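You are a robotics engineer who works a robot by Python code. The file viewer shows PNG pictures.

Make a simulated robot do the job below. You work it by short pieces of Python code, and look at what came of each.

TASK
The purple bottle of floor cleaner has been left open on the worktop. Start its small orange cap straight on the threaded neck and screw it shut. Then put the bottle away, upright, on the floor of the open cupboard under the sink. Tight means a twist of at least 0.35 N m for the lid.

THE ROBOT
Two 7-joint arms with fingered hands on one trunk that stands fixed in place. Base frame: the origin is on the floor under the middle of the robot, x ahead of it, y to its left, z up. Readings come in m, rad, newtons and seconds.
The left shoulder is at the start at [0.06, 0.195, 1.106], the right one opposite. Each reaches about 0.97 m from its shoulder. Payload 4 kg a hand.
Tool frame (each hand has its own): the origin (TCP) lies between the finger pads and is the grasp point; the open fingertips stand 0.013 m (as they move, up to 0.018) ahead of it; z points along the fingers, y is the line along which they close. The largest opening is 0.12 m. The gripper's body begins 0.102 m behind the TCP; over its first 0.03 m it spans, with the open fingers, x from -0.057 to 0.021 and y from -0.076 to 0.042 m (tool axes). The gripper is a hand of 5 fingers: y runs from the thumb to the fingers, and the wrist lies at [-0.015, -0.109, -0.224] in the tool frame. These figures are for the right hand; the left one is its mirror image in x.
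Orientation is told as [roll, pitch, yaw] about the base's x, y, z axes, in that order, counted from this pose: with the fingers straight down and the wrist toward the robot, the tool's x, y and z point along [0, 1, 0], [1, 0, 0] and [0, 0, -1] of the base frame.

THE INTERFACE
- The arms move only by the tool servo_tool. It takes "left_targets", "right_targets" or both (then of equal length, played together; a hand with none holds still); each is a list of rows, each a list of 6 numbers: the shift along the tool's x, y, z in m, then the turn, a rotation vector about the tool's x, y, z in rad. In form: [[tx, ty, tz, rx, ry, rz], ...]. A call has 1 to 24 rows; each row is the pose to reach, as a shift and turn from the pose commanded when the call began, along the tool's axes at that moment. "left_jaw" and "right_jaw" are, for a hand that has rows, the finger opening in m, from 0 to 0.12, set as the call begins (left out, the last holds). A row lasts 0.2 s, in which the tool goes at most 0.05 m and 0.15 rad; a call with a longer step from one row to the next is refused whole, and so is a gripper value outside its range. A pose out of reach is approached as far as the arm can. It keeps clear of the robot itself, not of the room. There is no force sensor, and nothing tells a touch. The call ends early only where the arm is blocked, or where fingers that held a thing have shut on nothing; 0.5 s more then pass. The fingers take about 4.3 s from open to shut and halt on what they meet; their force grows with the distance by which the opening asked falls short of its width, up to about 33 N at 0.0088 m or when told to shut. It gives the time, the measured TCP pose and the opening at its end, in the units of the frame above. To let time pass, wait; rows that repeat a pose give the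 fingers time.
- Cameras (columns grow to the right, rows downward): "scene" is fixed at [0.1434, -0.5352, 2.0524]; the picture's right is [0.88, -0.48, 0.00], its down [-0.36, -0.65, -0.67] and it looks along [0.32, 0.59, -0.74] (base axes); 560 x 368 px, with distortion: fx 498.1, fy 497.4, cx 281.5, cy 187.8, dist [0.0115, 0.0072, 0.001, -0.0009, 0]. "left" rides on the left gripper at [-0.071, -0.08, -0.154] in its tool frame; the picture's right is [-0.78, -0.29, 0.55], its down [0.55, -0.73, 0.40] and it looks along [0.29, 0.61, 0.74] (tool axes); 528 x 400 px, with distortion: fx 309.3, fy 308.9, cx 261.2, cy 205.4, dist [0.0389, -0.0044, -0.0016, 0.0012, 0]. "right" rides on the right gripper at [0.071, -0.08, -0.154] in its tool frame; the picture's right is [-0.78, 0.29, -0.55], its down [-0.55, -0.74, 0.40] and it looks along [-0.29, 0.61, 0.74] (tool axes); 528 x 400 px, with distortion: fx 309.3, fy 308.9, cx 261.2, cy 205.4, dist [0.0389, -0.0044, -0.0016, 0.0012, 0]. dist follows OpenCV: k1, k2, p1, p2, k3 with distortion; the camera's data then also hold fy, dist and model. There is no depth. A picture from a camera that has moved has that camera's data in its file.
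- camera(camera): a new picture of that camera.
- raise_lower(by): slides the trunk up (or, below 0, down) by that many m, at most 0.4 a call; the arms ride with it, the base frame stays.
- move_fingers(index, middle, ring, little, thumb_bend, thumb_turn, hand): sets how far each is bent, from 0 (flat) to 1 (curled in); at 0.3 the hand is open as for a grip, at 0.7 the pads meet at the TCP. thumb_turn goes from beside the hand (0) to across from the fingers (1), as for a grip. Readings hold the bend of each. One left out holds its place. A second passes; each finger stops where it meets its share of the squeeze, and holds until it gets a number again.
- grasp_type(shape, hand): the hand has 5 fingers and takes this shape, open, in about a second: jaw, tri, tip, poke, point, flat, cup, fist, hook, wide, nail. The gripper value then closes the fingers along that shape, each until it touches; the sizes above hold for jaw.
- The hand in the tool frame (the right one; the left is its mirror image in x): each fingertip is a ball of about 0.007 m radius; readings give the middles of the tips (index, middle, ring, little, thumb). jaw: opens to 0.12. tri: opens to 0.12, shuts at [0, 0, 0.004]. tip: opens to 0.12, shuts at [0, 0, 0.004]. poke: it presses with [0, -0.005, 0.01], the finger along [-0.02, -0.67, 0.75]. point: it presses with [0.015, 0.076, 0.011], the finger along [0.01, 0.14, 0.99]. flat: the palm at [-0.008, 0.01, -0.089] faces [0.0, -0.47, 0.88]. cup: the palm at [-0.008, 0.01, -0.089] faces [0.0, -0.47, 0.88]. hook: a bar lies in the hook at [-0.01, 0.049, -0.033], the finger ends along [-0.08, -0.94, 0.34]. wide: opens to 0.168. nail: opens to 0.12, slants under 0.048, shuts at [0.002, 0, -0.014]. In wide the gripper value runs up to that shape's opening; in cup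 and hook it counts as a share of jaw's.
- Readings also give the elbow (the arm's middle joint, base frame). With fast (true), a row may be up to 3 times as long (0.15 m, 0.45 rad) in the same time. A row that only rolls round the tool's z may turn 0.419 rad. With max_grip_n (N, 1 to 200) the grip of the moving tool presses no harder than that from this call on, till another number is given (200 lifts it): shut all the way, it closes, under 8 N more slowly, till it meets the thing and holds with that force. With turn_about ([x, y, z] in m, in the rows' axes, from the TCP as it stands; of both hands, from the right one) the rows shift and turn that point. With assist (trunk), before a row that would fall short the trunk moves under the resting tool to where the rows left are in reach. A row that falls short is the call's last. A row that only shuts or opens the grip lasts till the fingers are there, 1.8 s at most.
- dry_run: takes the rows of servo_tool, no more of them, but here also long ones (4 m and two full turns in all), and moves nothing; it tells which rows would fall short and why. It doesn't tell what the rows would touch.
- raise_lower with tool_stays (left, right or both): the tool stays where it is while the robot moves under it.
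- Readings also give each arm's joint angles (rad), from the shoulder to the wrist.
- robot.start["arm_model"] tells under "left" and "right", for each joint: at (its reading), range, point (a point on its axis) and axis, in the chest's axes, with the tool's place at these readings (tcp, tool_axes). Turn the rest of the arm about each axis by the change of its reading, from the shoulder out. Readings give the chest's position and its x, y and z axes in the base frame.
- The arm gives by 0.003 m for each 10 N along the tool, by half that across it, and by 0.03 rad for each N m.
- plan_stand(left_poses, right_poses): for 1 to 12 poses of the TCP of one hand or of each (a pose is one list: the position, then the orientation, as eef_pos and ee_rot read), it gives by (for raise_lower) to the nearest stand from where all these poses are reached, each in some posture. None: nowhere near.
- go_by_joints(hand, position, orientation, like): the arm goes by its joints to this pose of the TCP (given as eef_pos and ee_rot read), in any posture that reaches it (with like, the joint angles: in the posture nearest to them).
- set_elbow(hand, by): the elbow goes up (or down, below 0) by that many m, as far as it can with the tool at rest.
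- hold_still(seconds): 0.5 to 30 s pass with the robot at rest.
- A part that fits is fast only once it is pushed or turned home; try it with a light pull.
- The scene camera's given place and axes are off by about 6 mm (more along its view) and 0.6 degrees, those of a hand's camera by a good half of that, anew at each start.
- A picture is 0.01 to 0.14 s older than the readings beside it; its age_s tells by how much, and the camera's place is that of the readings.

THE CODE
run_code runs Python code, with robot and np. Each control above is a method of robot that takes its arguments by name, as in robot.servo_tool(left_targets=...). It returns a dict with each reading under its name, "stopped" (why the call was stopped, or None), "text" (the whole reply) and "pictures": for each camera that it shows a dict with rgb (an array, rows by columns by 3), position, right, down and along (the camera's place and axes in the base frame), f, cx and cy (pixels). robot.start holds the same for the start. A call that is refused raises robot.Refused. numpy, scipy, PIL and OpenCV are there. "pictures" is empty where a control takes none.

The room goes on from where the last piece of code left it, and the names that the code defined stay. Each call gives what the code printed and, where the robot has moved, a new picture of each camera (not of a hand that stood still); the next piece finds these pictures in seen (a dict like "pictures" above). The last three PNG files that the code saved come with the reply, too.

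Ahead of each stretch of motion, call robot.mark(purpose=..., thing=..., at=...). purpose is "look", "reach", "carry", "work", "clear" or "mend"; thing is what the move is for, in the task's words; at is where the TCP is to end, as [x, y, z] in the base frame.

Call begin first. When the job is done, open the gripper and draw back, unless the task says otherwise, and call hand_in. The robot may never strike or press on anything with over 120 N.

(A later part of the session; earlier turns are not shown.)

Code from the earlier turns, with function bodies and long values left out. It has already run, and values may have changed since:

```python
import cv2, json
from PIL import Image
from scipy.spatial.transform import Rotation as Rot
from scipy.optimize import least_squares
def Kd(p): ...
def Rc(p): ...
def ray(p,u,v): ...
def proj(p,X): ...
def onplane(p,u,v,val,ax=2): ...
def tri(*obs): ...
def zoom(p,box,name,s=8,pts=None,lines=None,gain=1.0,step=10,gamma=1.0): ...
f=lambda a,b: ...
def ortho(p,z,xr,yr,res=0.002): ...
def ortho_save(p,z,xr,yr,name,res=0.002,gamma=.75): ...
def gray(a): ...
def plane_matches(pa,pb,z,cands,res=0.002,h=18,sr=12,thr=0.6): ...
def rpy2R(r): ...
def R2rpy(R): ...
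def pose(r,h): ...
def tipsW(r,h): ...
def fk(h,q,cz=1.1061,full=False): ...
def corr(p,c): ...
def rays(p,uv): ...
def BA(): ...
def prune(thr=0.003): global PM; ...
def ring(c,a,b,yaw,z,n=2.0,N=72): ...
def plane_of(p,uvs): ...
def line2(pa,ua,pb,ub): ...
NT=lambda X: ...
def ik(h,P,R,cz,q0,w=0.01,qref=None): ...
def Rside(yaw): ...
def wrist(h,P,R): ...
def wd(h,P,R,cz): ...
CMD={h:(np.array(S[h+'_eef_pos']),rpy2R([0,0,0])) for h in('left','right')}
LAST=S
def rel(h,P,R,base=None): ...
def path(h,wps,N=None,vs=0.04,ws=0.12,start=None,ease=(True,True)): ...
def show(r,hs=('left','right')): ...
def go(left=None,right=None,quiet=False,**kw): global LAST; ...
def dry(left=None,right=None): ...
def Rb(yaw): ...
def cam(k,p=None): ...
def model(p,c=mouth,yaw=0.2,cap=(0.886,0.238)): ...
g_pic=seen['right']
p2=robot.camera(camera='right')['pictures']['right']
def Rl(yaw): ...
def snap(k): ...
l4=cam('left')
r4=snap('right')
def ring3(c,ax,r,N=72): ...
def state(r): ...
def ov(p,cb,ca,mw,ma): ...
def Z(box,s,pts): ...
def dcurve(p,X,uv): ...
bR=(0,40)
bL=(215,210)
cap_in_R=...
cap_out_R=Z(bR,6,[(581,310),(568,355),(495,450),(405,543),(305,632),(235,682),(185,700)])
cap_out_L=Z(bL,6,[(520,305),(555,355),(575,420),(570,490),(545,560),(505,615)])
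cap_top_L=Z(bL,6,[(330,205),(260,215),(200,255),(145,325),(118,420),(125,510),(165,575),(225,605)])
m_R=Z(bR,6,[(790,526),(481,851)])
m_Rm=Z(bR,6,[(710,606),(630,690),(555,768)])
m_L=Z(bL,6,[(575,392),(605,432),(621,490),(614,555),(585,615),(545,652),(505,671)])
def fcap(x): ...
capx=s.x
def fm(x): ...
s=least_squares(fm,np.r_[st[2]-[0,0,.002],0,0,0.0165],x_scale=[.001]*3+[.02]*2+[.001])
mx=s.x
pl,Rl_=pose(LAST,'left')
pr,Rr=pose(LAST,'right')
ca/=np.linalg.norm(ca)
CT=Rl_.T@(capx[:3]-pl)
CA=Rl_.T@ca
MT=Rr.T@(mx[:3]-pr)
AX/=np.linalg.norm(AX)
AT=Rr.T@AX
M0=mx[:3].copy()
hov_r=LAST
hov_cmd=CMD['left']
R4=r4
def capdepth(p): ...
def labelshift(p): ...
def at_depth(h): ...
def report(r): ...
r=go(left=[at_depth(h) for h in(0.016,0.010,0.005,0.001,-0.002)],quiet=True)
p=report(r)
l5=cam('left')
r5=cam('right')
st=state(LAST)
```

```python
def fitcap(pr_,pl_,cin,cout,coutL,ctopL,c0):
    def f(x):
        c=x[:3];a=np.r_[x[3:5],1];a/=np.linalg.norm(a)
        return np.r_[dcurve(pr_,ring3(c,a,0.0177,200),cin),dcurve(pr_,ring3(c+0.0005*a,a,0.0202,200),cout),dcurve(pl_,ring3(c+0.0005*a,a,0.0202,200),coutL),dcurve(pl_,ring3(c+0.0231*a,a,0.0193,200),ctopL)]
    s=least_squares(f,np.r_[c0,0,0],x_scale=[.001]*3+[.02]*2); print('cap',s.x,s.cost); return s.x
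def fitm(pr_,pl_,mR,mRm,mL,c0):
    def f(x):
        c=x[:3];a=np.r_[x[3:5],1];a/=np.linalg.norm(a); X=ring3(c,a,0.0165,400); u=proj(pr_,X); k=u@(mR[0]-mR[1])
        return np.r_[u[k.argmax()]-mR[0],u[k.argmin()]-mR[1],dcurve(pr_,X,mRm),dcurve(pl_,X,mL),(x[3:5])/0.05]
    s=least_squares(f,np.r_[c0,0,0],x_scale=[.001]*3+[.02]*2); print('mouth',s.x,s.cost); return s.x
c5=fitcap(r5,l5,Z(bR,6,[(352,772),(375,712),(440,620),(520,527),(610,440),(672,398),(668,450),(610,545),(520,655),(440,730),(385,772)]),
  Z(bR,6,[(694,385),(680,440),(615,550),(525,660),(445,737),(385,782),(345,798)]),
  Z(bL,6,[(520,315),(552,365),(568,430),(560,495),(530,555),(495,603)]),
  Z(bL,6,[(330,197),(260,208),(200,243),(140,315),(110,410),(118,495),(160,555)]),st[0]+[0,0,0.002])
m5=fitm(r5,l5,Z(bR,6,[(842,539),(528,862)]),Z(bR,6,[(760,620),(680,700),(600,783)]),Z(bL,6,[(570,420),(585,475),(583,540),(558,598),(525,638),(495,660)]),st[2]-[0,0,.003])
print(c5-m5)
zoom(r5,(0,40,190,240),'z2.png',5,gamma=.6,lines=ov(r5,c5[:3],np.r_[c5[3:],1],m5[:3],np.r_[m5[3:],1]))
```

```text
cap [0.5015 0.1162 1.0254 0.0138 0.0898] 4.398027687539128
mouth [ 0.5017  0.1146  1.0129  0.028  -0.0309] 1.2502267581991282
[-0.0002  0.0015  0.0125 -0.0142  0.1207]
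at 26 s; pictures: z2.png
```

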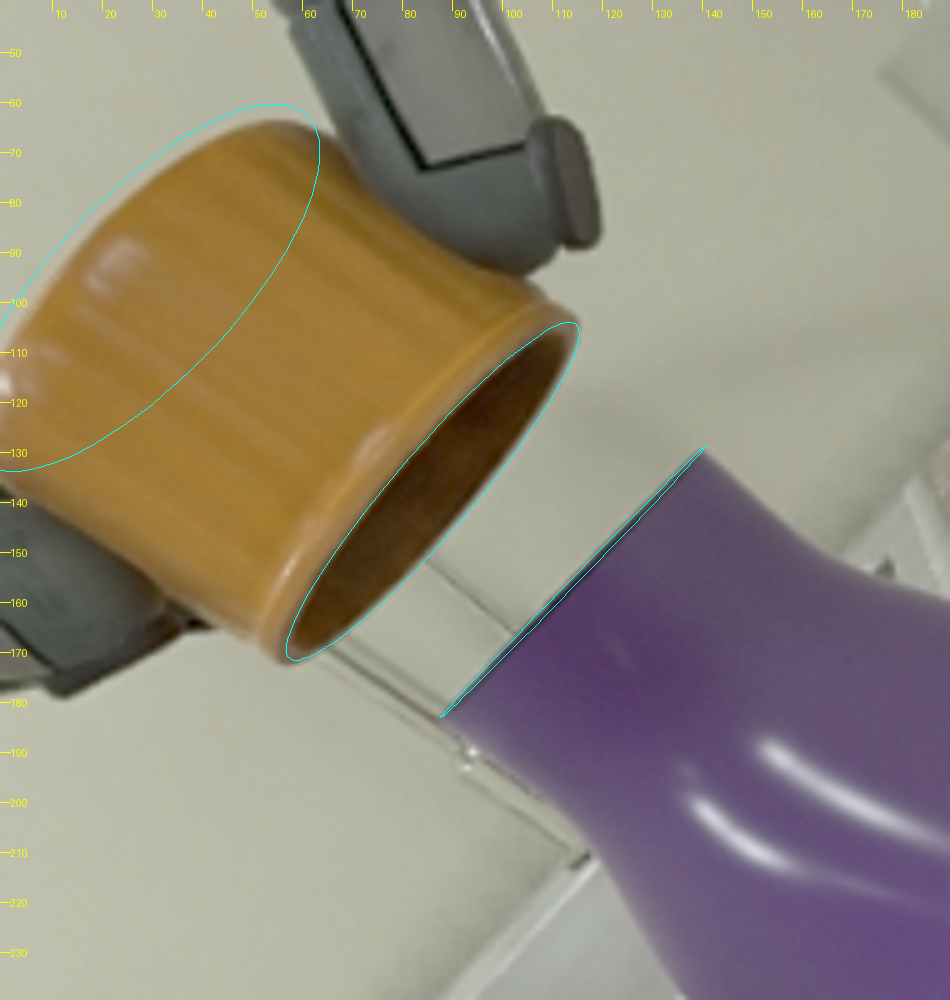

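```python
def setcap(c):
    global CT,CA
    pl,Rl_=pose(LAST,'left'); a=np.r_[c[3:5],1];a/=np.linalg.norm(a); CT=Rl_.T@(c[:3]-pl); CA=Rl_.T@a
setcap(c5); print(CT,CA)
def level(R,ax):
    a=R@CA; v=np.cross(a,ax); return Rot.from_rotvec(v/np.linalg.norm(v)*np.arcsin(np.linalg.norm(v))).as_matrix()@R
def cappose(h,phi=0,R=None,off=(0,0,0)):
    R=Rot.from_rotvec(AX*phi).as_matrix()@(RL0 if R is None else R); return (M0+h*AX+np.array(off)-R@CT,R)
RL0=level(CMD['left'][1],AX); print(R2rpy(RL0))
lp=[at_depth(0.006),at_depth(0.013)]; lp+=path('left',[cappose(0.018)],N=3,start=lp[-1])
d=dry(left=lp+[cappose(0.005,-0.37*i) for i in range(19)])
robot.mark(purpose="mend",thing="small orange cap",at=[float(v) for v in lp[-1][0]])
r=go(left=lp,quiet=True); r6=report(r); l6=snap('left'); show(r)
st=state(LAST)
zoom(l6,(215,210,400,400),'z1.png',6,gamma=.6)
zoom(r6,(0,40,190,240),'z2.png',6,gamma=.6)
```

```text
[ 0.0024 -0.0038  0.0175] [-0.0736  0.1194 -0.9901]
[-0.0715 -0.1302  2.3062]
left hand would fall short: row 15, 16, 17, 18, 19, 20, 21 (row 15: joint 6, 7 at its end (1 is at the shoulder); short by 0.001 m and 2.182 rad; another posture of the arm reaches the last pose; with assist the robot looks for a place from which the rows are in reach)
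left fingertips at the last pose, as now bent (base frame): [[0.502, 0.143, 1.041], [0.484, 0.136, 1.041], [0.479, 0.095, 1.118], [0.466, 0.088, 1.123], [0.509, 0.096, 1.037]]
t 27.8 Lerr [-1.7 -0.1  0.2] [0. 1. 2.] Rshift [-1.4 -1.8 -0.9] [-1.  2.  1.] model [-0.3  1.5 19.1] seen [14.3 13.7 13.4 13.4 13.7] label [-2.4  3.2] w 0.0285 0.0475
t 27.8 stopped None chest 1.1053
left [0.4996 0.1187 1.0557] [-0.071, -0.131, 2.308] w 0.0285 err [-0.0017 -0.0001  0.0002] [0.0002 0.0009 0.0018] 
   q [-0.974, 0.803, -0.641, 1.573, -0.223, 1.733, 2.772] elbow [0.233, 0.0703, 1.3896]
right [0.4985 0.1183 0.9198] [1.395, 0.005, -0.002] w 0.0475 err [-0.0015 -0.0017 -0.0002] [-0.0013  0.005  -0.002 ] 
   q [1.072, 1.756, 1.271, 2.164, 0.483, -0.393, -1.063] elbow [0.2595, -0.4365, 0.9408]
at 28 s; pictures: scene, right, left, z1.png, z2.png
```

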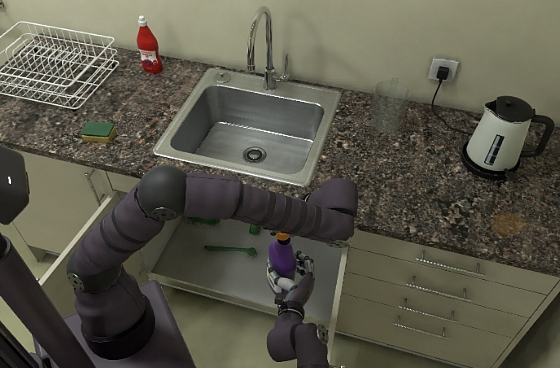

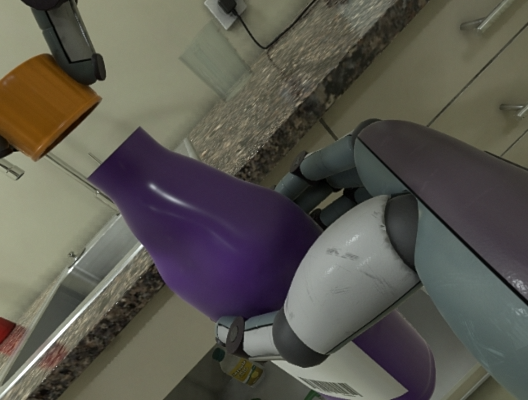

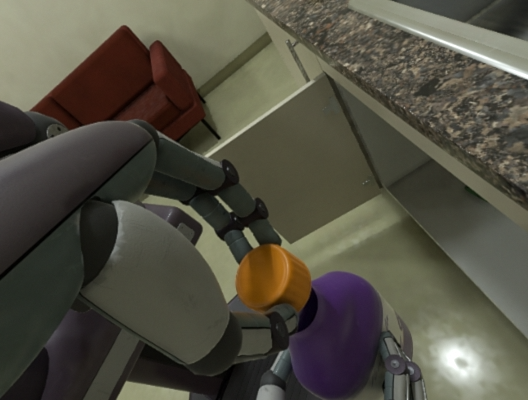

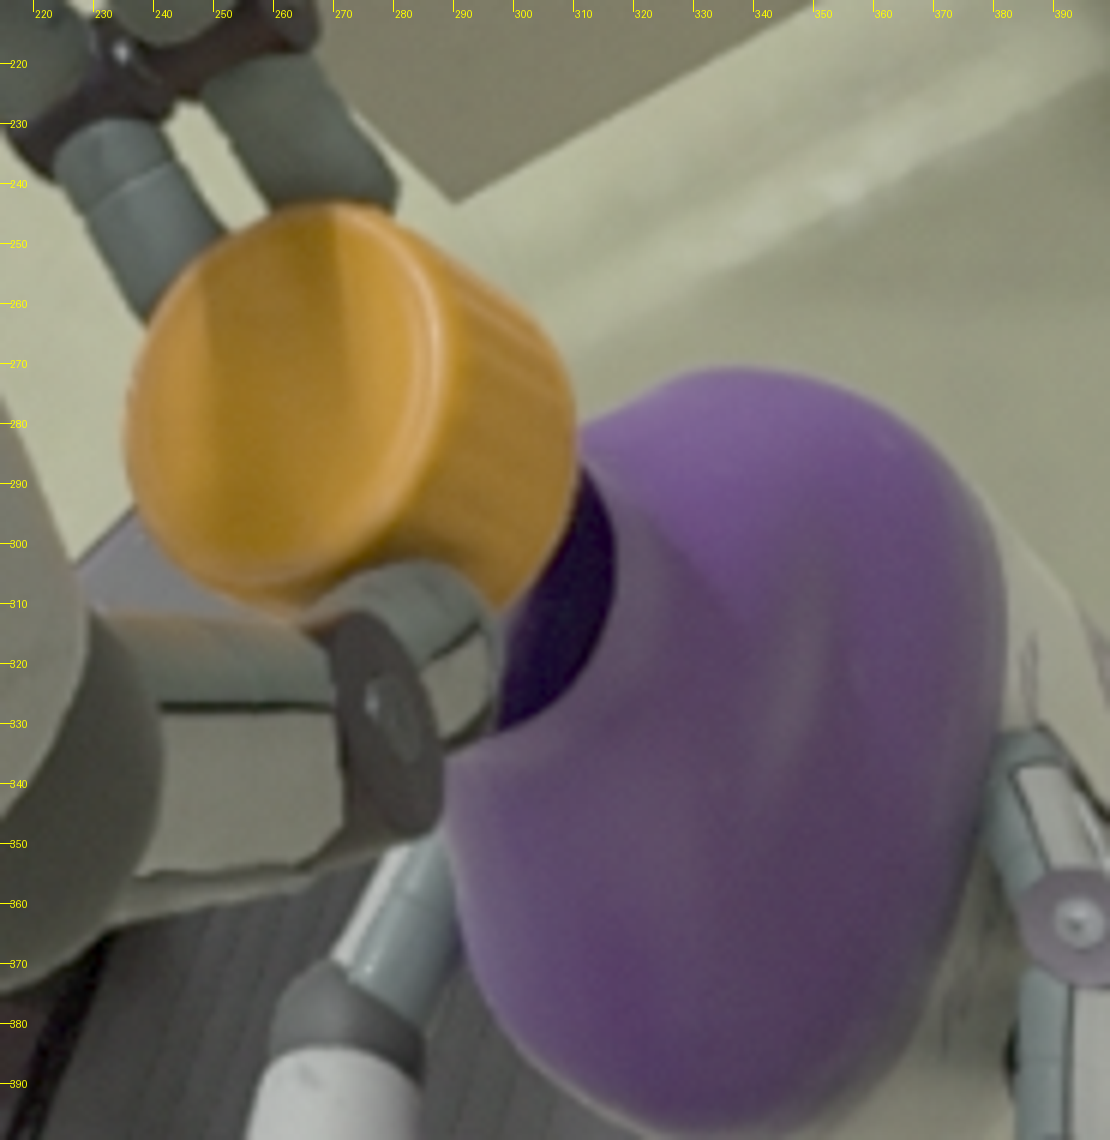

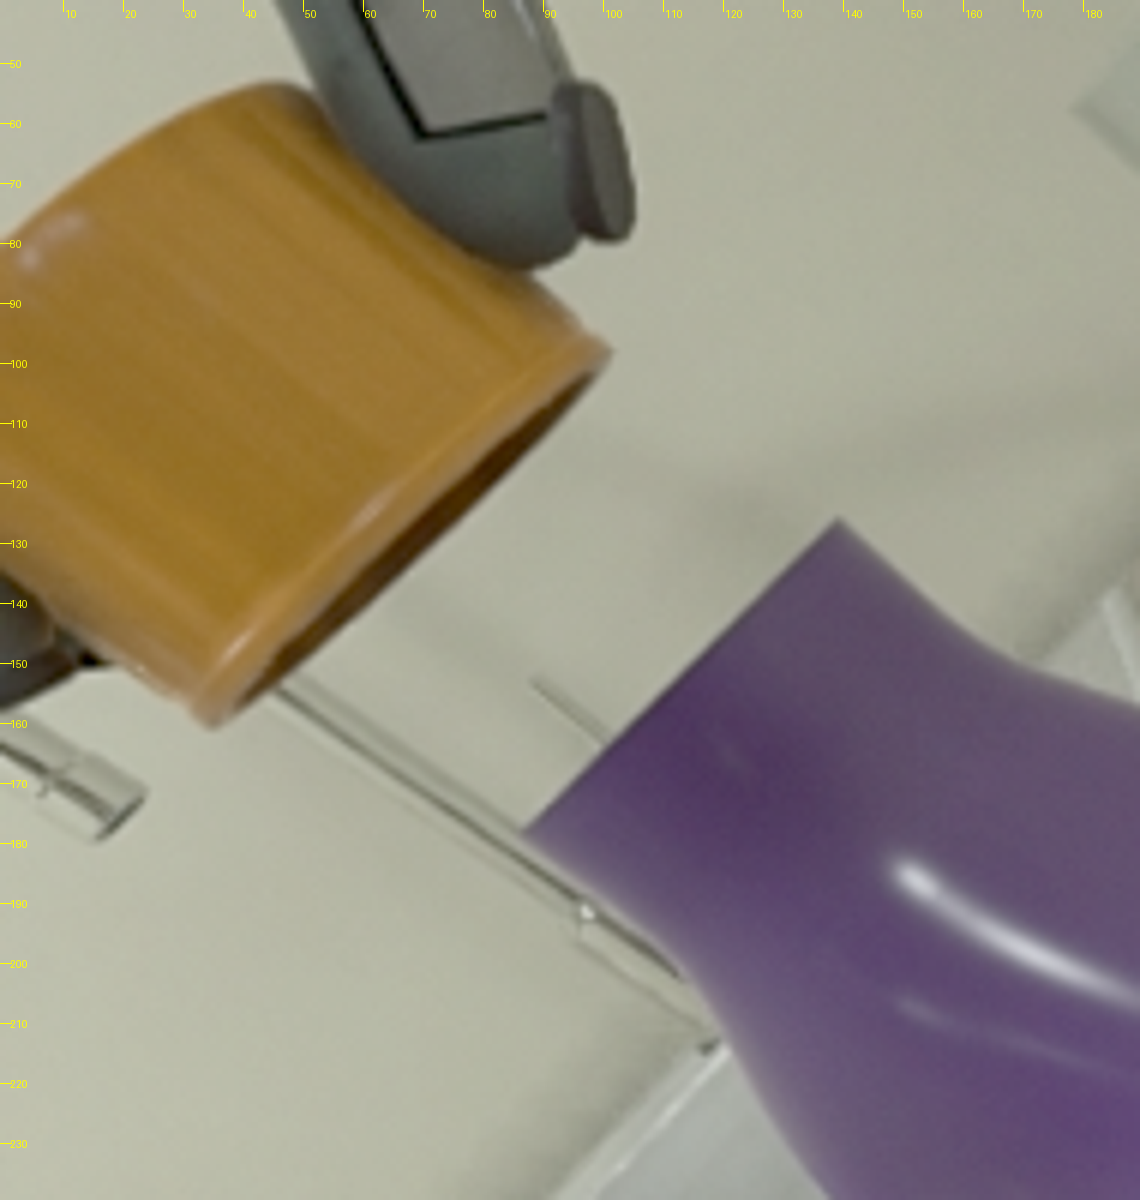

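```python
c6=fitcap(r6,l6,Z(bR,6,[(250,692),(300,628),(400,528),(500,438),(570,385)]),
  Z(bR,6,[(613,352),(560,415),(480,495),(400,570),(300,660),(213,729)]),
  Z(bL,6,[(520,305),(555,350),(577,420),(572,490),(545,555),(505,605)]),
  Z(bL,6,[(335,201),(265,213),(205,255),(150,328),(124,420),(130,505),(170,572),(225,603)]),st[0])
m6=fitm(r6,l6,Z(bR,6,[(838,516),(521,833)]),Z(bR,6,[(760,594),(680,673),(600,753)]),Z(bL,6,[(582,464),(607,505),(617,560),(608,625),(580,680),(540,717),(500,732)]),st[2])
print(c6-m5); print(LAST['left_fingertips'],LAST['right_fingertips'])
zoom(r6,(270,280,460,400),'z2.png',6,gamma=.7)
a=cv2.cvtColor(r4['rgb'],cv2.COLOR_RGB2GRAY);b=cv2.cvtColor(r6['rgb'],cv2.COLOR_RGB2GRAY)
Image.fromarray(np.dstack([a,b,b])).resize((1584,1200),Image.BICUBIC).save('z1.png')
```

```text
cap [ 0.5014  0.1192  1.0368 -0.0011 -0.0726] 3.188160020408358
mouth [ 0.5022  0.1136  1.0184  0.04   -0.022 ] 2.288250026789232
[-0.0004  0.0045  0.024  -0.0292 -0.0417]
[[-0.0091, 0.0199, 0.005], [0.0101, 0.0195, 0.0037], [0.0251, -0.0058, -0.0781], [0.0377, -0.0074, -0.0841], [-0.0013, -0.0244, 0.0036]] [[0.0048, 0.0338, 0.0046], [-0.011, 0.0341, 0.0048], [-0.0269, 0.0342, 0.0001], [-0.0425, 0.0316, -0.014], [-0.0005, -0.0353, 0.0042]]
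at 28 s; pictures: z2.png, z1.png
```

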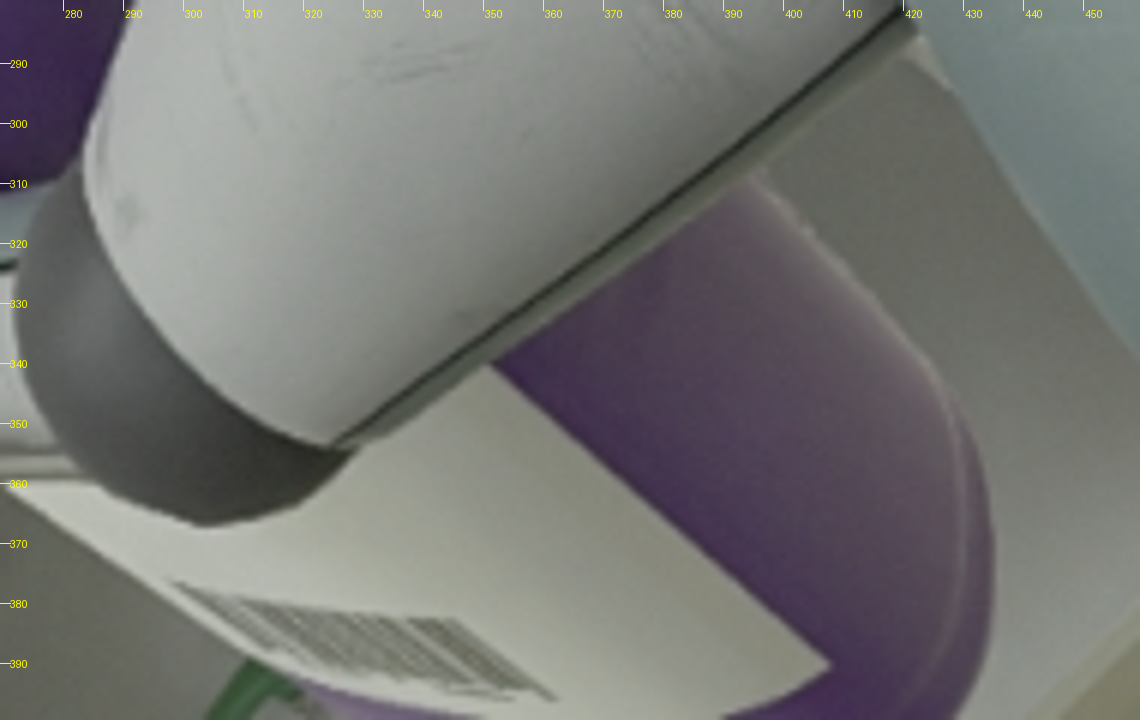

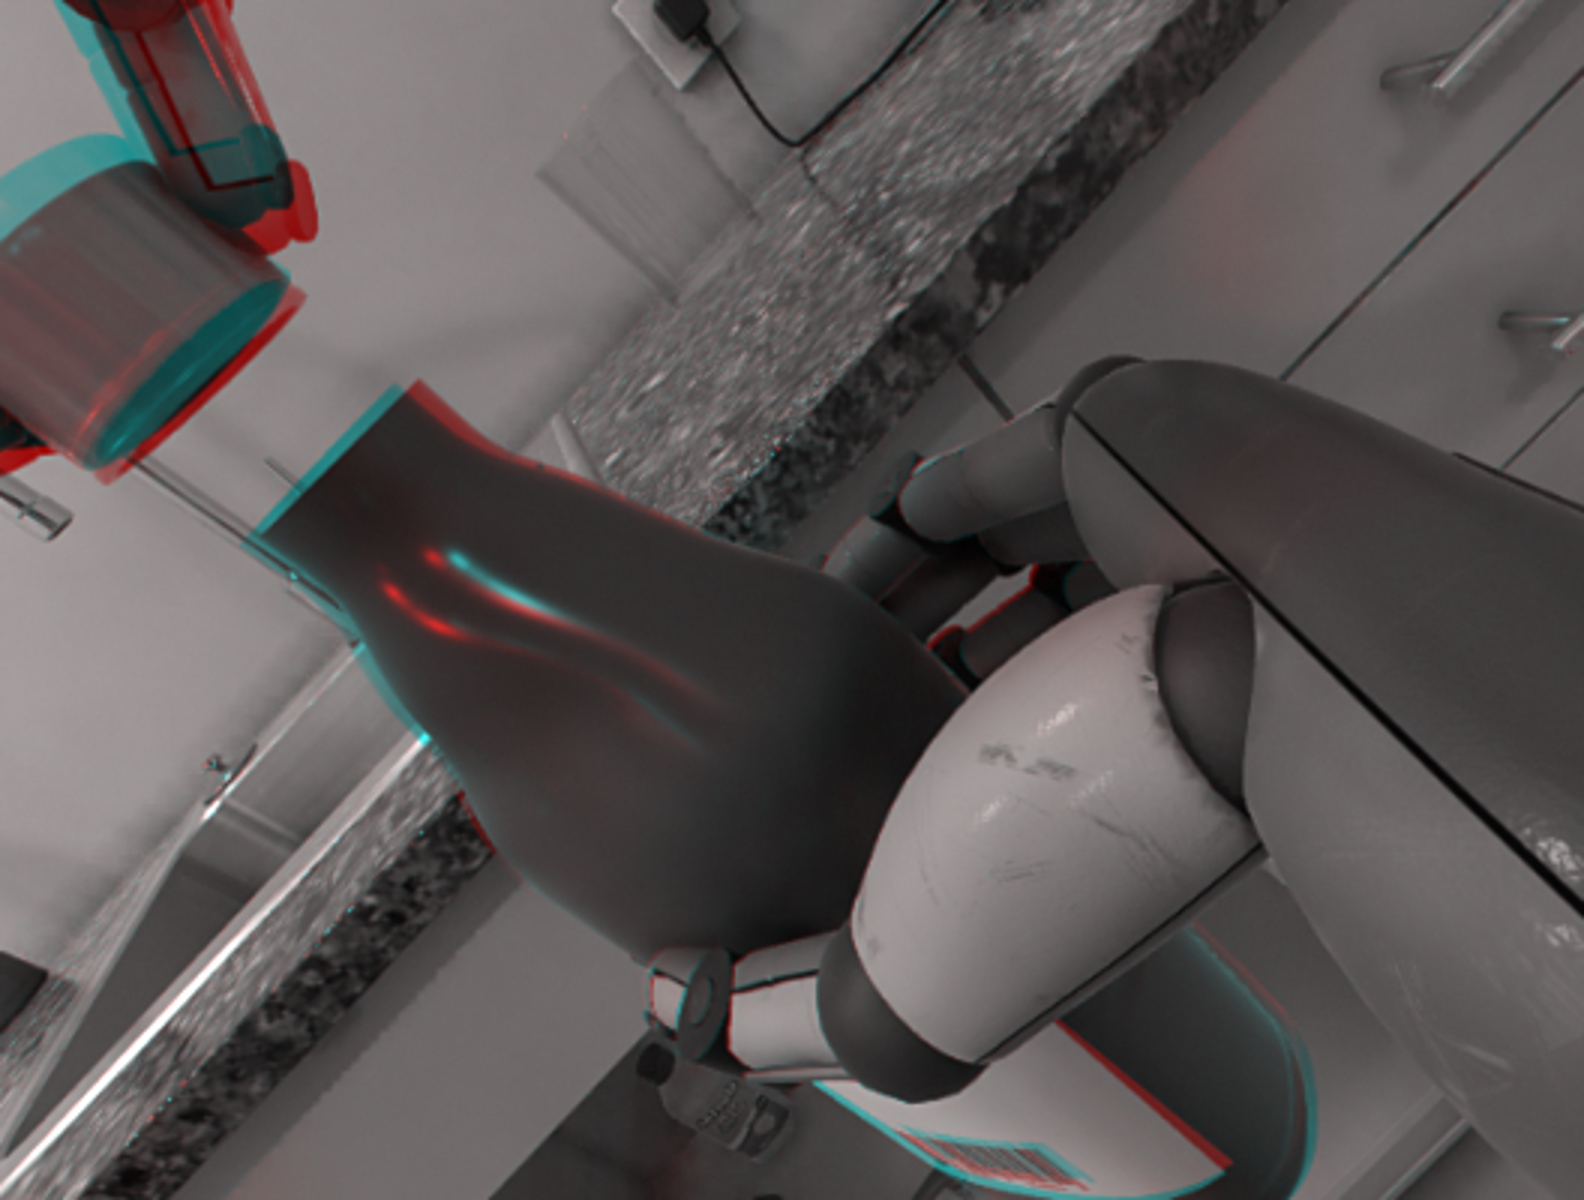

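```python
from scipy.ndimage import map_coordinates, gaussian_filter
def snapN(k,n=4):
    ps=[snap(k) for _ in range(n)]; p=dict(ps[-1]); p['rgb']=np.mean([q['rgb'] for q in ps],0).round().astype(np.uint8); p['Y']=np.mean([q['rgb'].astype(float)@[.299,.587,.114] for q in ps],0); return p
def arc(p,c,a,r,th):
    a=a/np.linalg.norm(a); v=p['position']-c; v=v-a*(v@a); v/=np.linalg.norm(v); w=np.cross(a,v); th=np.radians(th)
    return c+r*(np.outer(np.cos(th),v)+np.outer(np.sin(th),w))
def side(p,c,a,r,hs,sg):
    a=a/np.linalg.norm(a); v=p['position']-c; D=np.linalg.norm(v-a*(v@a)); return arc(p,c,a,r,[sg*np.degrees(np.arccos(r/D))])+np.outer(hs,a)
def edges(p,X,rng):
    uv=proj(p,X); t=np.gradient(uv,axis=0); t/=np.linalg.norm(t,axis=1)[:,None]; n=np.c_[-t[:,1],t[:,0]]
    s=np.arange(-rng-.5,rng+.51,0.1); Y=gaussian_filter(p['Y'],0.5)
    P=uv[:,None]+s[None,:,None]*n[:,None]; I=map_coordinates(Y,[P[...,1],P[...,0]],order=3,mode='nearest')
    g=I[:,10:]-I[:,:-10]; sg=np.sign(np.median(g[np.arange(len(g)),abs(g).argmax(1)])); g*=sg; k=g.argmax(1)
    ok=(k>0)&(k<g.shape[1]-1)&(g.max(1)>4)
    return uv+s[5:-5][k][:,None]*n,n,ok
RAD=np.array([0.0177,0.0200,0.0193,0.0165,0.0164])
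def curves(x,pr_,pl_):
    c,a,m,b=x[:3],np.r_[x[3:5],1],x[5:8],np.r_[x[8:10],1]; q=dict(pl_); q['position']=pl_['position']+x[10:13]; ri,ro,rt,rm,rml=x[13:18]
    an=a/np.linalg.norm(a); L=np.linspace
    return [(pr_,arc(pr_,c,a,ri,L(-70,70,25))),(pr_,arc(pr_,c+0.0005*an,a,ro,L(85,275,40))),
            (q,arc(q,c+0.0005*an,a,ro,L(-25,80,25))),(q,arc(q,c+0.0231*an,a,rt,L(100,240,25))),
            (pr_,arc(pr_,m,b,rm,L(-60,60,15))),(pr_,side(pr_,m,b,rm,L(-.0045,-.001,6),1)),(pr_,side(pr_,m,b,rm,L(-.0045,-.001,6),-1)),
            (q,arc(q,m,b,rml,L(-48,52,30)))]
def autofit(pr_,pl_,c0,m0,bax,draw=True):
    x=np.r_[c0,m0[:3],bax,0,0,0,RAD]
    for rng in(3,2,1.5):
        E=[edges(p,X,rng) for p,X in curves(x,pr_,pl_)]
        def f(x):
            return np.concatenate([(((proj(p,X)-e)*n).sum(1)/0.3)[ok] for (p,X),(e,n,ok) in zip(curves(x,pr_,pl_),E)]+[(x[8:10]-bax)/0.006,x[10:13]/0.0007,(x[13:18]-RAD)/0.00015])
        s=least_squares(f,x,loss='soft_l1',x_scale=0.001); x=s.x
    C=np.linalg.inv(s.jac.T@s.jac); d=x[:3]-x[5:8]; sd=np.sqrt(np.diag(C[:3,:3]+C[5:8,5:8]-C[:3,5:8]-C[5:8,:3]))
    print('cap',x[:5],'mouth',x[5:10],'camoff',x[10:13],'rad',x[13:],'cost',round(s.cost),[int(e[2].sum()) for e in E])
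    print('offset from axis mm',((d[:2]-d[2]*x[8:10])*1000).round(2),'gap',round(d[2]*1000,2),'sd',(sd*1000).round(2),'rel tilt',x[3:5]-x[8:10])
    if draw:
        cs=curves(x,pr_,pl_)
        for pic,box,nm_,sel in((pr_,(0,40,190,240),'z2.png',(0,1,4,5,6)),(pl_,(215,210,400,400),'z1.png',(2,3,7))):
            zoom(pic,box,nm_,5,gamma=.6,lines=[proj(*cs[i]) for i in sel],pts=np.vstack([E[i][0][E[i][2]] for i in sel]))
    return x
r6=snapN('right'); l6=snapN('left')
x6=autofit(r6,l6,c6,m6,np.array([0.034,-0.025]))
```

```text
cap [ 0.5011  0.1198  1.0368  0.0062 -0.0683] mouth [ 0.5019  0.1141  1.0185  0.0337 -0.0268] camoff [-0.0007  0.0008 -0.0003] rad [0.0179 0.0199 0.0193 0.0166 0.0165] cost 33 [24, 40, 13, 13, 15, 6, 6, 30]
offset from axis mm [-1.39  6.22] gap 18.28 sd [0.17 0.16 0.13] rel tilt [-0.0276 -0.0415]
at 28 s; pictures: z2.png, z1.png
```

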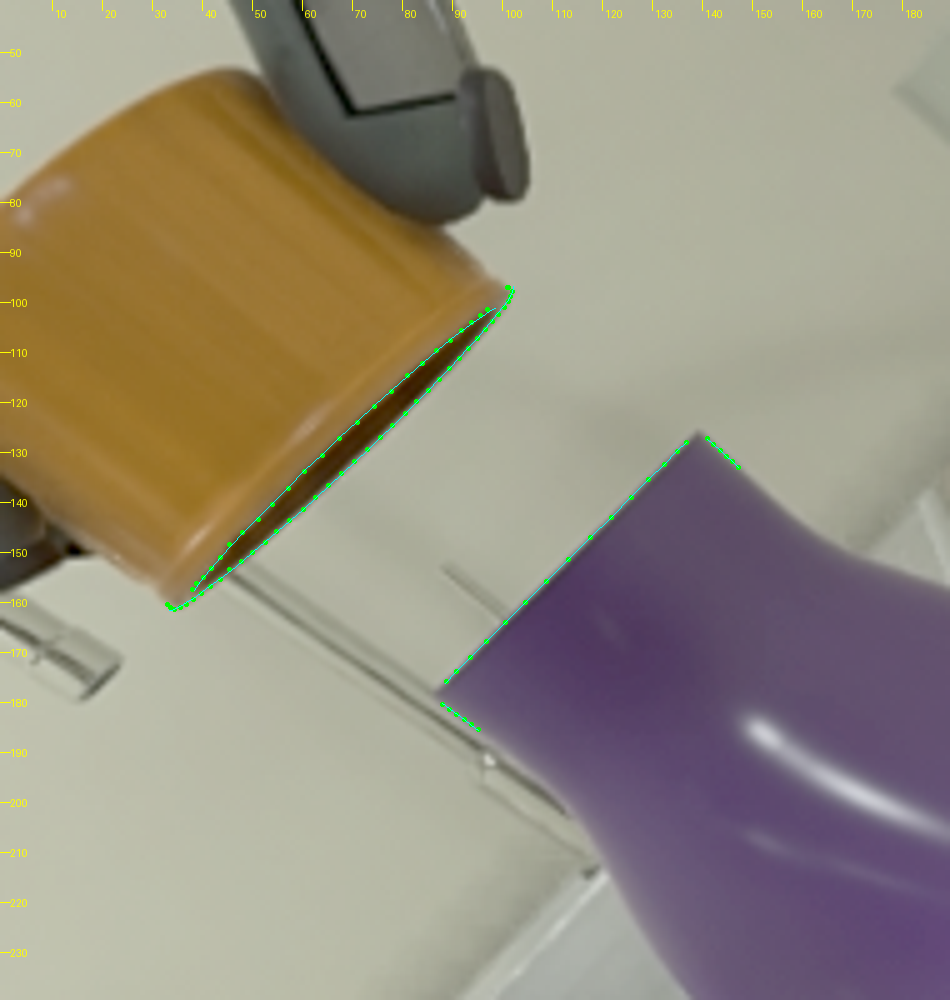

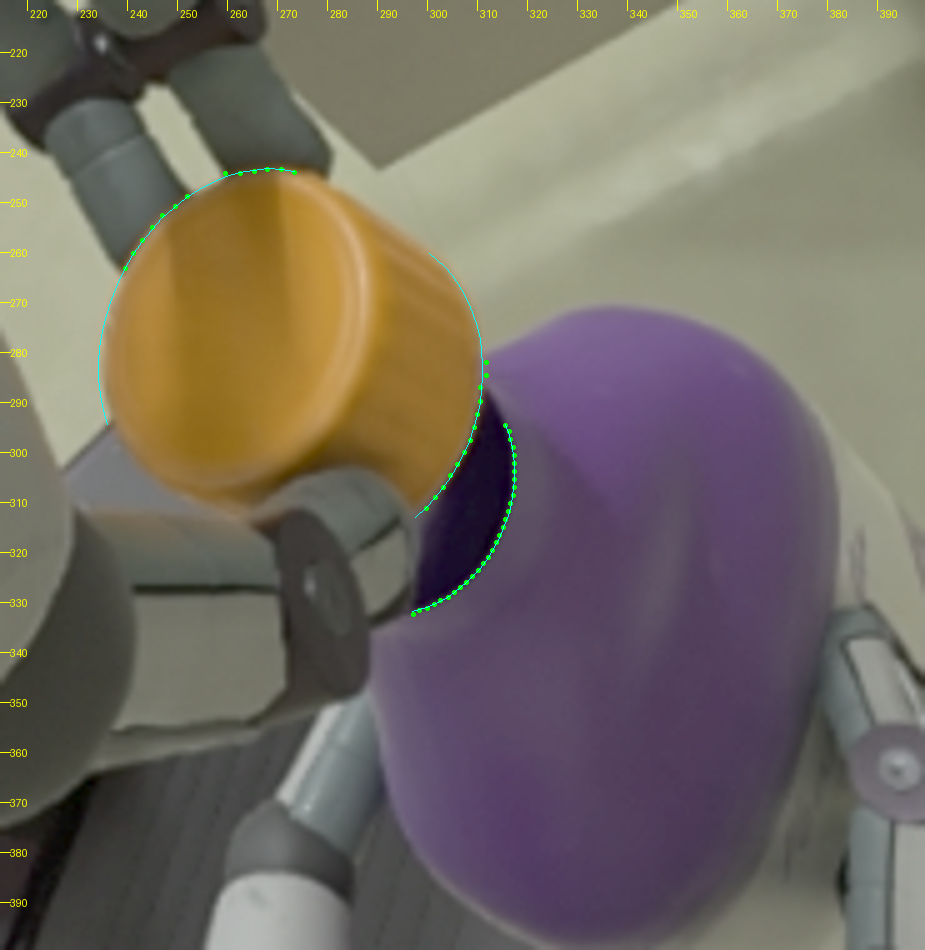

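```python
def edges(p,X,rng):
    uv=proj(p,X); t=np.gradient(uv,axis=0); t/=np.linalg.norm(t,axis=1)[:,None]; n=np.c_[-t[:,1],t[:,0]]
    s=np.arange(-rng-.5,rng+.51,0.1); Y=gaussian_filter(p['Y'],0.5)
    P=uv[:,None]+s[None,:,None]*n[:,None]; I=map_coordinates(Y,[P[...,1],P[...,0]],order=3,mode='nearest')
    g=abs(I[:,10:]-I[:,:-10]); k=g.argmax(1)
    ok=(k>0)&(k<g.shape[1]-1)&(g.max(1)>4)
    return uv+s[5:-5][k][:,None]*n,n,ok
x6=autofit(r6,l6,x6[:5],x6[5:10],np.array([0.034,-0.025]),draw=False)
def adopt(x):
    global M0,AX,MT,AT
    setcap(x[:5]); M0=x[5:8].copy(); AX=np.r_[x[8:10],1];AX/=np.linalg.norm(AX); pr,Rr=pose(LAST,'right'); MT=Rr.T@(M0-pr); AT=Rr.T@AX
adopt(x6); RL0=level(CMD['left'][1],AX); print(CT,CA,R2rpy(RL0))
e=pose(LAST,'left')[0]-CMD['left'][0]
robot.mark(purpose="carry",thing="small orange cap",at=[float(v) for v in cappose(0.008)[0]])
r=go(left=path('left',[cappose(0.0175,off=-0.7*e)],N=3),quiet=True); report(r); show(r)
def measure(draw=True):
    a,b=snapN('right'),snapN('left'); cb,ca,mw,ma=state(LAST)
    return autofit(a,b,np.r_[cb,ca[:2]/ca[2]],mw,ma[:2]/ma[2],draw),a,b
x7,r7,l7=measure()
```

```text
cap [ 0.5009  0.1194  1.0367  0.0065 -0.0681] mouth [ 0.5008  0.1137  1.0185  0.035  -0.026 ] camoff [-0.001   0.0004 -0.    ] rad [0.0177 0.0196 0.0193 0.0173 0.0171] cost 51 [20, 40, 24, 25, 14, 6, 6, 30]
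offset from axis mm [-0.55  6.17] gap 18.21 sd [0.16 0.11 0.12] rel tilt [-0.0285 -0.0421]
[-0.0001 -0.0028  0.0189] [-0.03    0.0761 -0.9966] [-0.0213 -0.1189  2.3022]
t 28.8 Lerr [-0.9 -0.3  0.1] [ 2. -0. -1.] Rshift [-1.3 -1.7 -1. ] [-1.  2.  0.] model [ 0.8 -0.8 17.6] seen [13.5 12.8 12.7 12.8 13.3] label [-1.4  2.6] w 0.0285 0.0476
t 28.8 stopped None chest 1.1053
left [0.5009 0.1131 1.055 ] [-0.023, -0.12, 2.301] w 0.0285 err [-0.0009 -0.0003  0.0001] [ 0.0019 -0.0005 -0.0014] 
   q [-0.951, 0.806, -0.625, 1.545, -0.199, 1.751, 2.742] elbow [0.2393, 0.0725, 1.3885]
right [0.4986 0.1184 0.9197] [1.395, 0.005, -0.003] w 0.0476 err [-0.0014 -0.0016 -0.0003] [-0.0013  0.005  -0.003 ] 
   q [1.072, 1.756, 1.271, 2.164, 0.483, -0.393, -1.063] elbow [0.2595, -0.4365, 0.9408]
cap [ 0.5006  0.1127  1.0348  0.0364 -0.028 ] mouth [ 0.5004  0.1139  1.018   0.0304 -0.0228] camoff [-0.0021  0.0004 -0.    ] rad [0.0178 0.0196 0.0191 0.0169 0.0168] cost 40 [25, 40, 25, 25, 15, 6, 6, 30]
offset from axis mm [-0.33 -0.81] gap 16.73 sd [0.11 0.11 0.13] rel tilt [ 0.006  -0.0052]
at 29 s; pictures: scene, left, z2.png, z1.png
```

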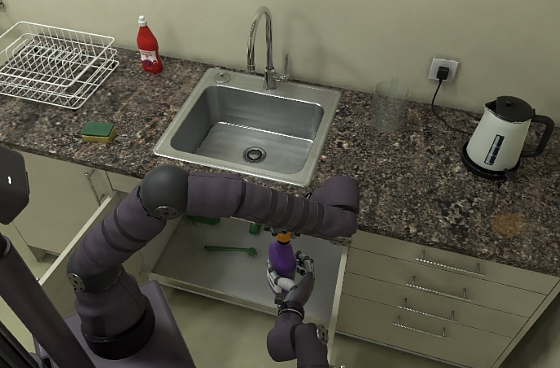

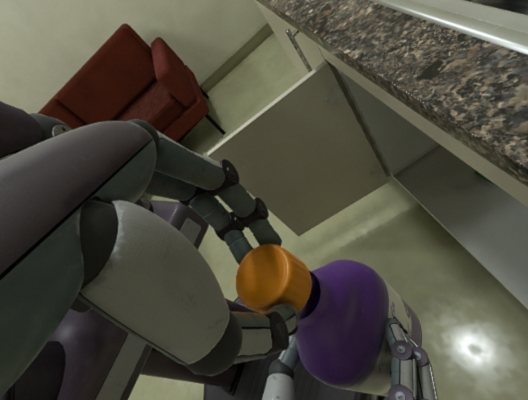

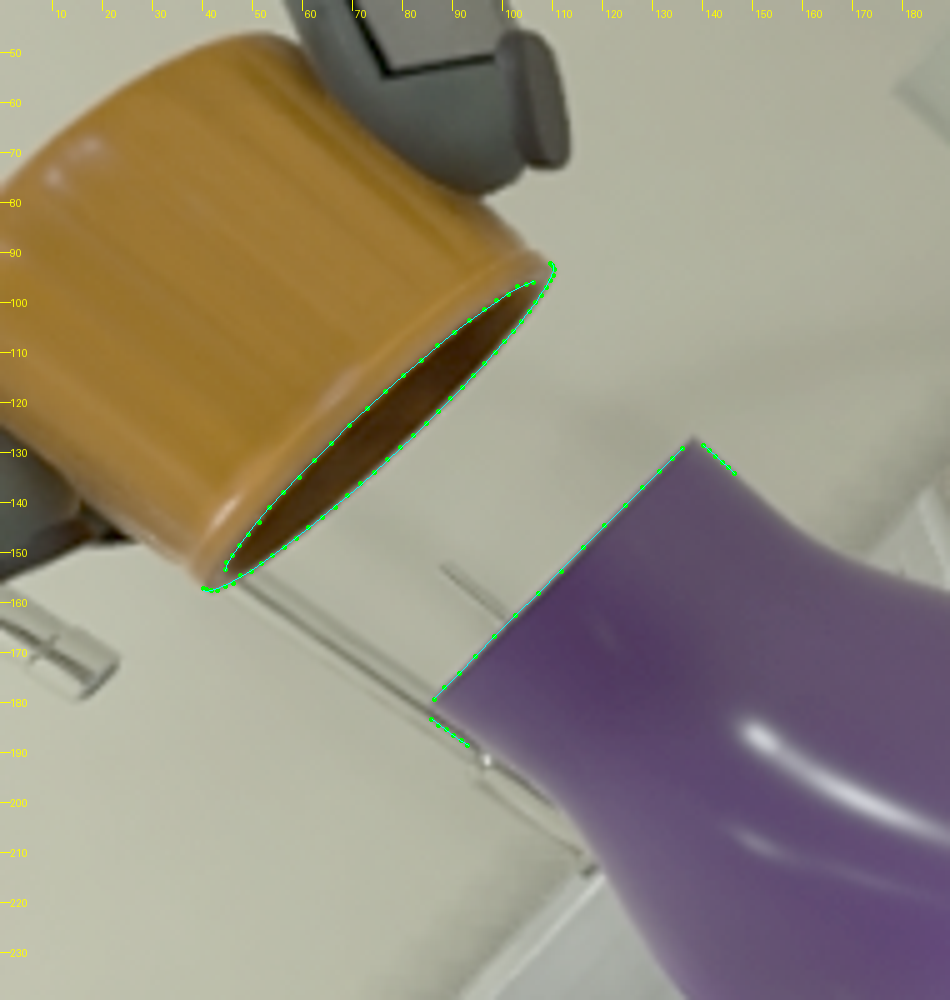

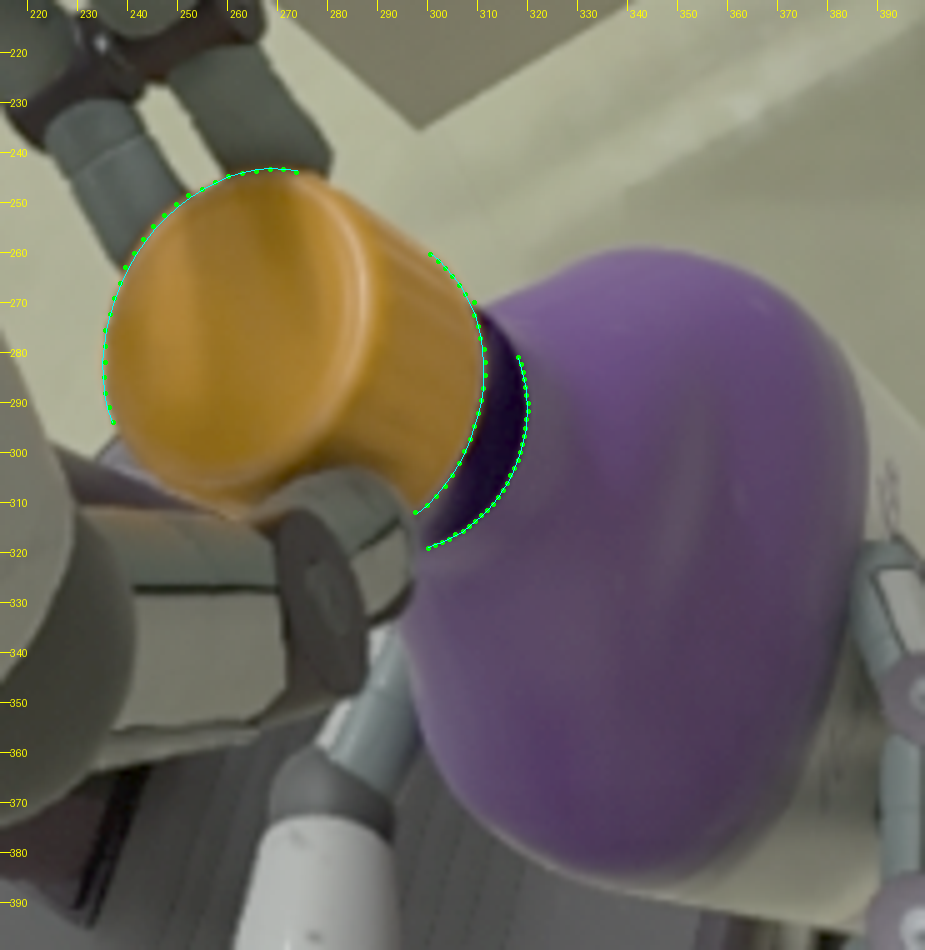

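```python
_edges=edges
def edges(p,X,rng):
    if len(X)==6:
        q=dict(p); a=p['rgb'].astype(float); q['Y']=np.minimum(a[...,1],110); return _edges(q,X,rng)
    return _edges(p,X,rng)
cb,ca,mw,ma=state(LAST)
x6=autofit(r6,l6,c6,m6,np.array([0.034,-0.025]),draw=False)
x7=autofit(r7,l7,x7[:5],x7[5:8]+[0.0006,0,0],np.array([0.030,-0.024]))
a=cv2.cvtColor(r6['rgb'],cv2.COLOR_RGB2GRAY);b=cv2.cvtColor(r7['rgb'],cv2.COLOR_RGB2GRAY)
Image.fromarray(np.clip(128+2*(b.astype(int)-a),0,255).astype(np.uint8)).resize((1056,800),Image.BICUBIC).save('z1.png')
```

```text
cap [ 0.501   0.1197  1.0367  0.0063 -0.0679] mouth [ 0.5017  0.1138  1.0185  0.0336 -0.0271] camoff [-0.0006  0.0005  0.0003] rad [0.0177 0.0197 0.0193 0.0165 0.0165] cost 41 [19, 40, 24, 25, 15, 6, 6, 30]
offset from axis mm [-1.32  6.33] gap 18.24 sd [0.15 0.11 0.11] rel tilt [-0.0273 -0.0408]
cap [ 0.5006  0.1127  1.0348  0.0364 -0.028 ] mouth [ 0.5003  0.1139  1.0181  0.029  -0.0228] camoff [-0.0022  0.0004 -0.    ] rad [0.0178 0.0196 0.0192 0.0169 0.0169] cost 40 [25, 40, 25, 25, 15, 6, 6, 30]
offset from axis mm [-0.26 -0.82] gap 16.71 sd [0.11 0.1  0.12] rel tilt [ 0.0073 -0.0053]
at 29 s; pictures: z2.png, z1.png
```

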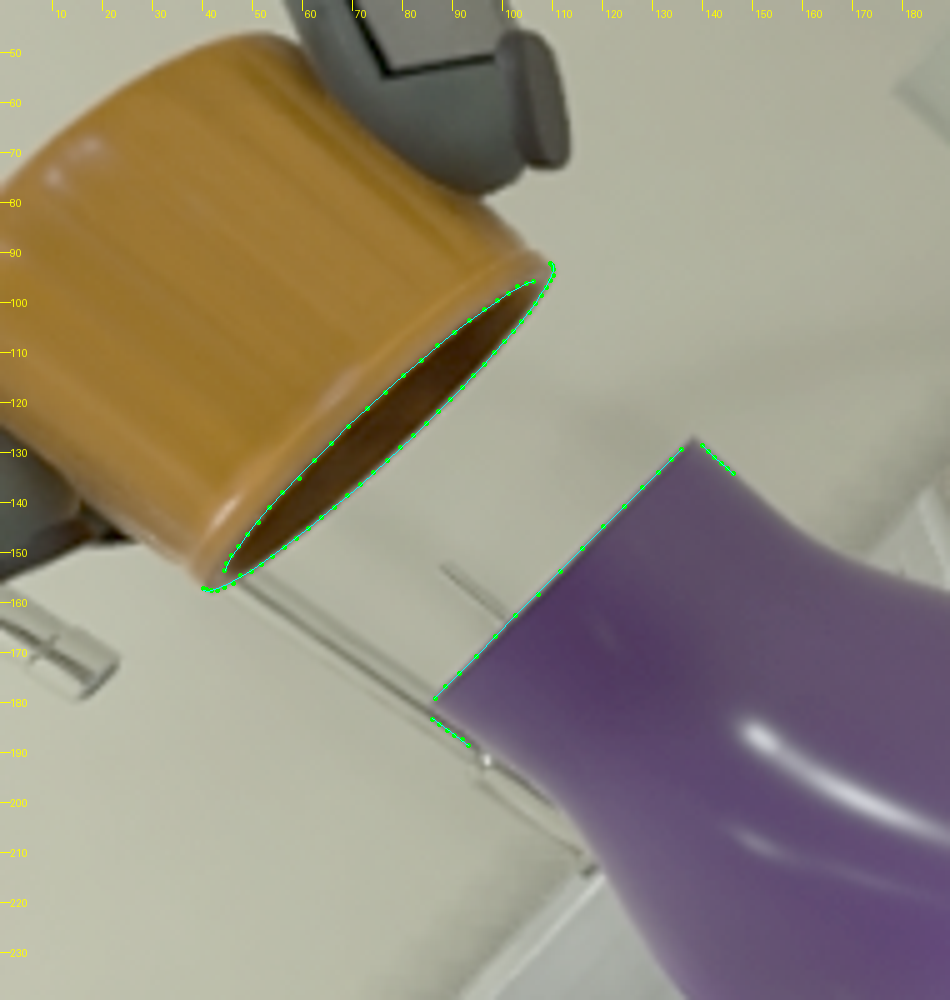

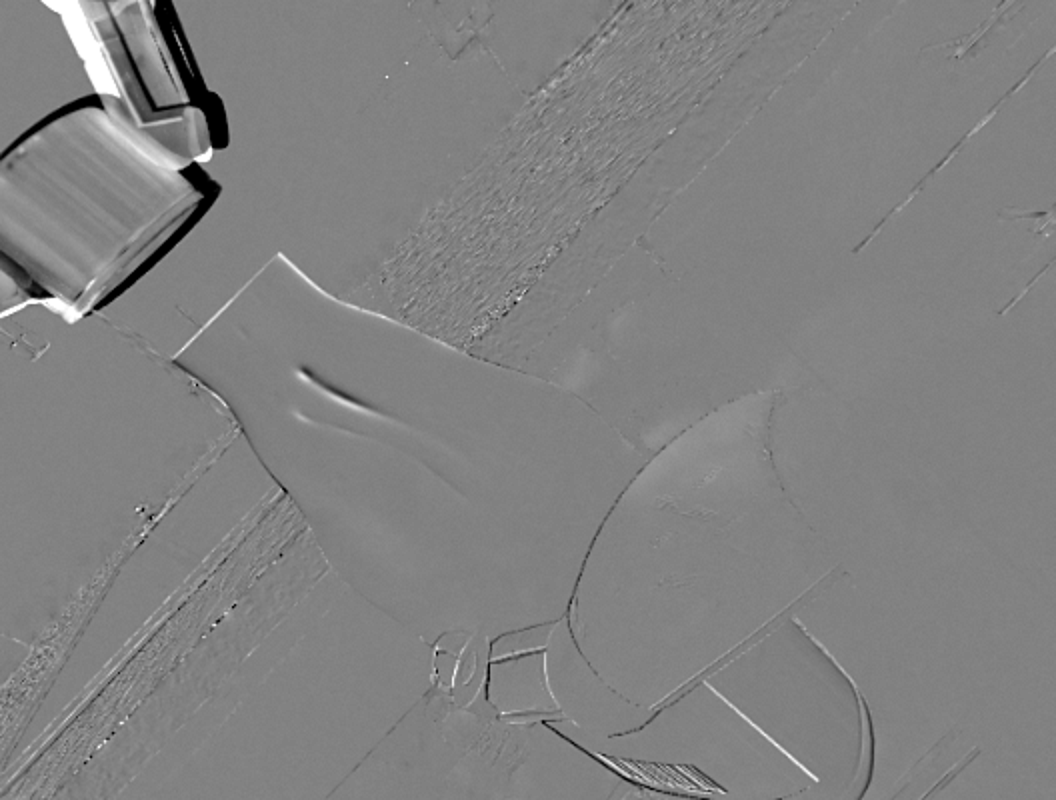

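```python
_curves=curves
RAD=np.array([0.0177,0.0197,0.0193,0.0165,0.0165])
def edges(p,X,rng):
    e,n,ok=_edges(p,X,rng)
    if len(X)==6 and e[0,0]<115: ok=ok&False
    return e,n,ok
x6=autofit(r6,l6,c6,m6,np.array([0.034,-0.025]),draw=False)
x7=autofit(r7,l7,x7[:5],x6[5:8],np.array([0.030,-0.024]))
for p in(r4,l4,r5,l5): p['Y']=p['rgb'].astype(float)@[.299,.587,.114]
x4=autofit(r4,l4,capx[:5],mx,np.array([0.009,-0.01]),draw=False)
x5=autofit(r5,l5,c5,m5,np.array([0.025,-0.025]),draw=False)
```

```text
cap [ 0.5009  0.1194  1.0367  0.0056 -0.0674] mouth [ 0.5015  0.1135  1.0185  0.0338 -0.0272] camoff [-0.0008  0.0002  0.0001] rad [0.0177 0.0197 0.0193 0.0166 0.0166] cost 43 [20, 40, 24, 25, 15, 6, 0, 30]
offset from axis mm [-1.23  6.35] gap 18.2 sd [0.18 0.12 0.11] rel tilt [-0.0282 -0.0402]
cap [ 0.5007  0.1129  1.0348  0.0363 -0.0282] mouth [ 0.5009  0.114   1.0181  0.0275 -0.0253] camoff [-0.0019  0.0005  0.0001] rad [0.0178 0.0196 0.0191 0.0166 0.0166] cost 35 [25, 40, 25, 25, 15, 6, 0, 30]
offset from axis mm [-0.69 -0.69] gap 16.69 sd [0.17 0.11 0.11] rel tilt [ 0.0088 -0.0028]
cap [0.5013 0.1174 1.0389 0.0296 0.0099] mouth [ 0.5011  0.1166  1.0194  0.0123 -0.0128] camoff [-0.0002 -0.0005 -0.0002] rad [0.0179 0.0198 0.0192 0.0166 0.0165] cost 33 [24, 40, 25, 25, 15, 6, 0, 30]
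offset from axis mm [-0.12  1.02] gap 19.47 sd [0.17 0.11 0.11] rel tilt [0.0173 0.0227]
cap [0.5016 0.1166 1.0255 0.0157 0.0975] mouth [ 0.5017  0.1149  1.0131  0.0314 -0.0197] camoff [-0.0007  0.001  -0.0006] rad [0.0179 0.0198 0.0191 0.0165 0.0165] cost 41 [25, 40, 23, 22, 15, 6, 0, 28]
offset from axis mm [-0.51  1.95] gap 12.34 sd [0.18 0.13 0.13] rel tilt [-0.0157  0.1172]
at 29 s; pictures: z2.png, z1.png
```

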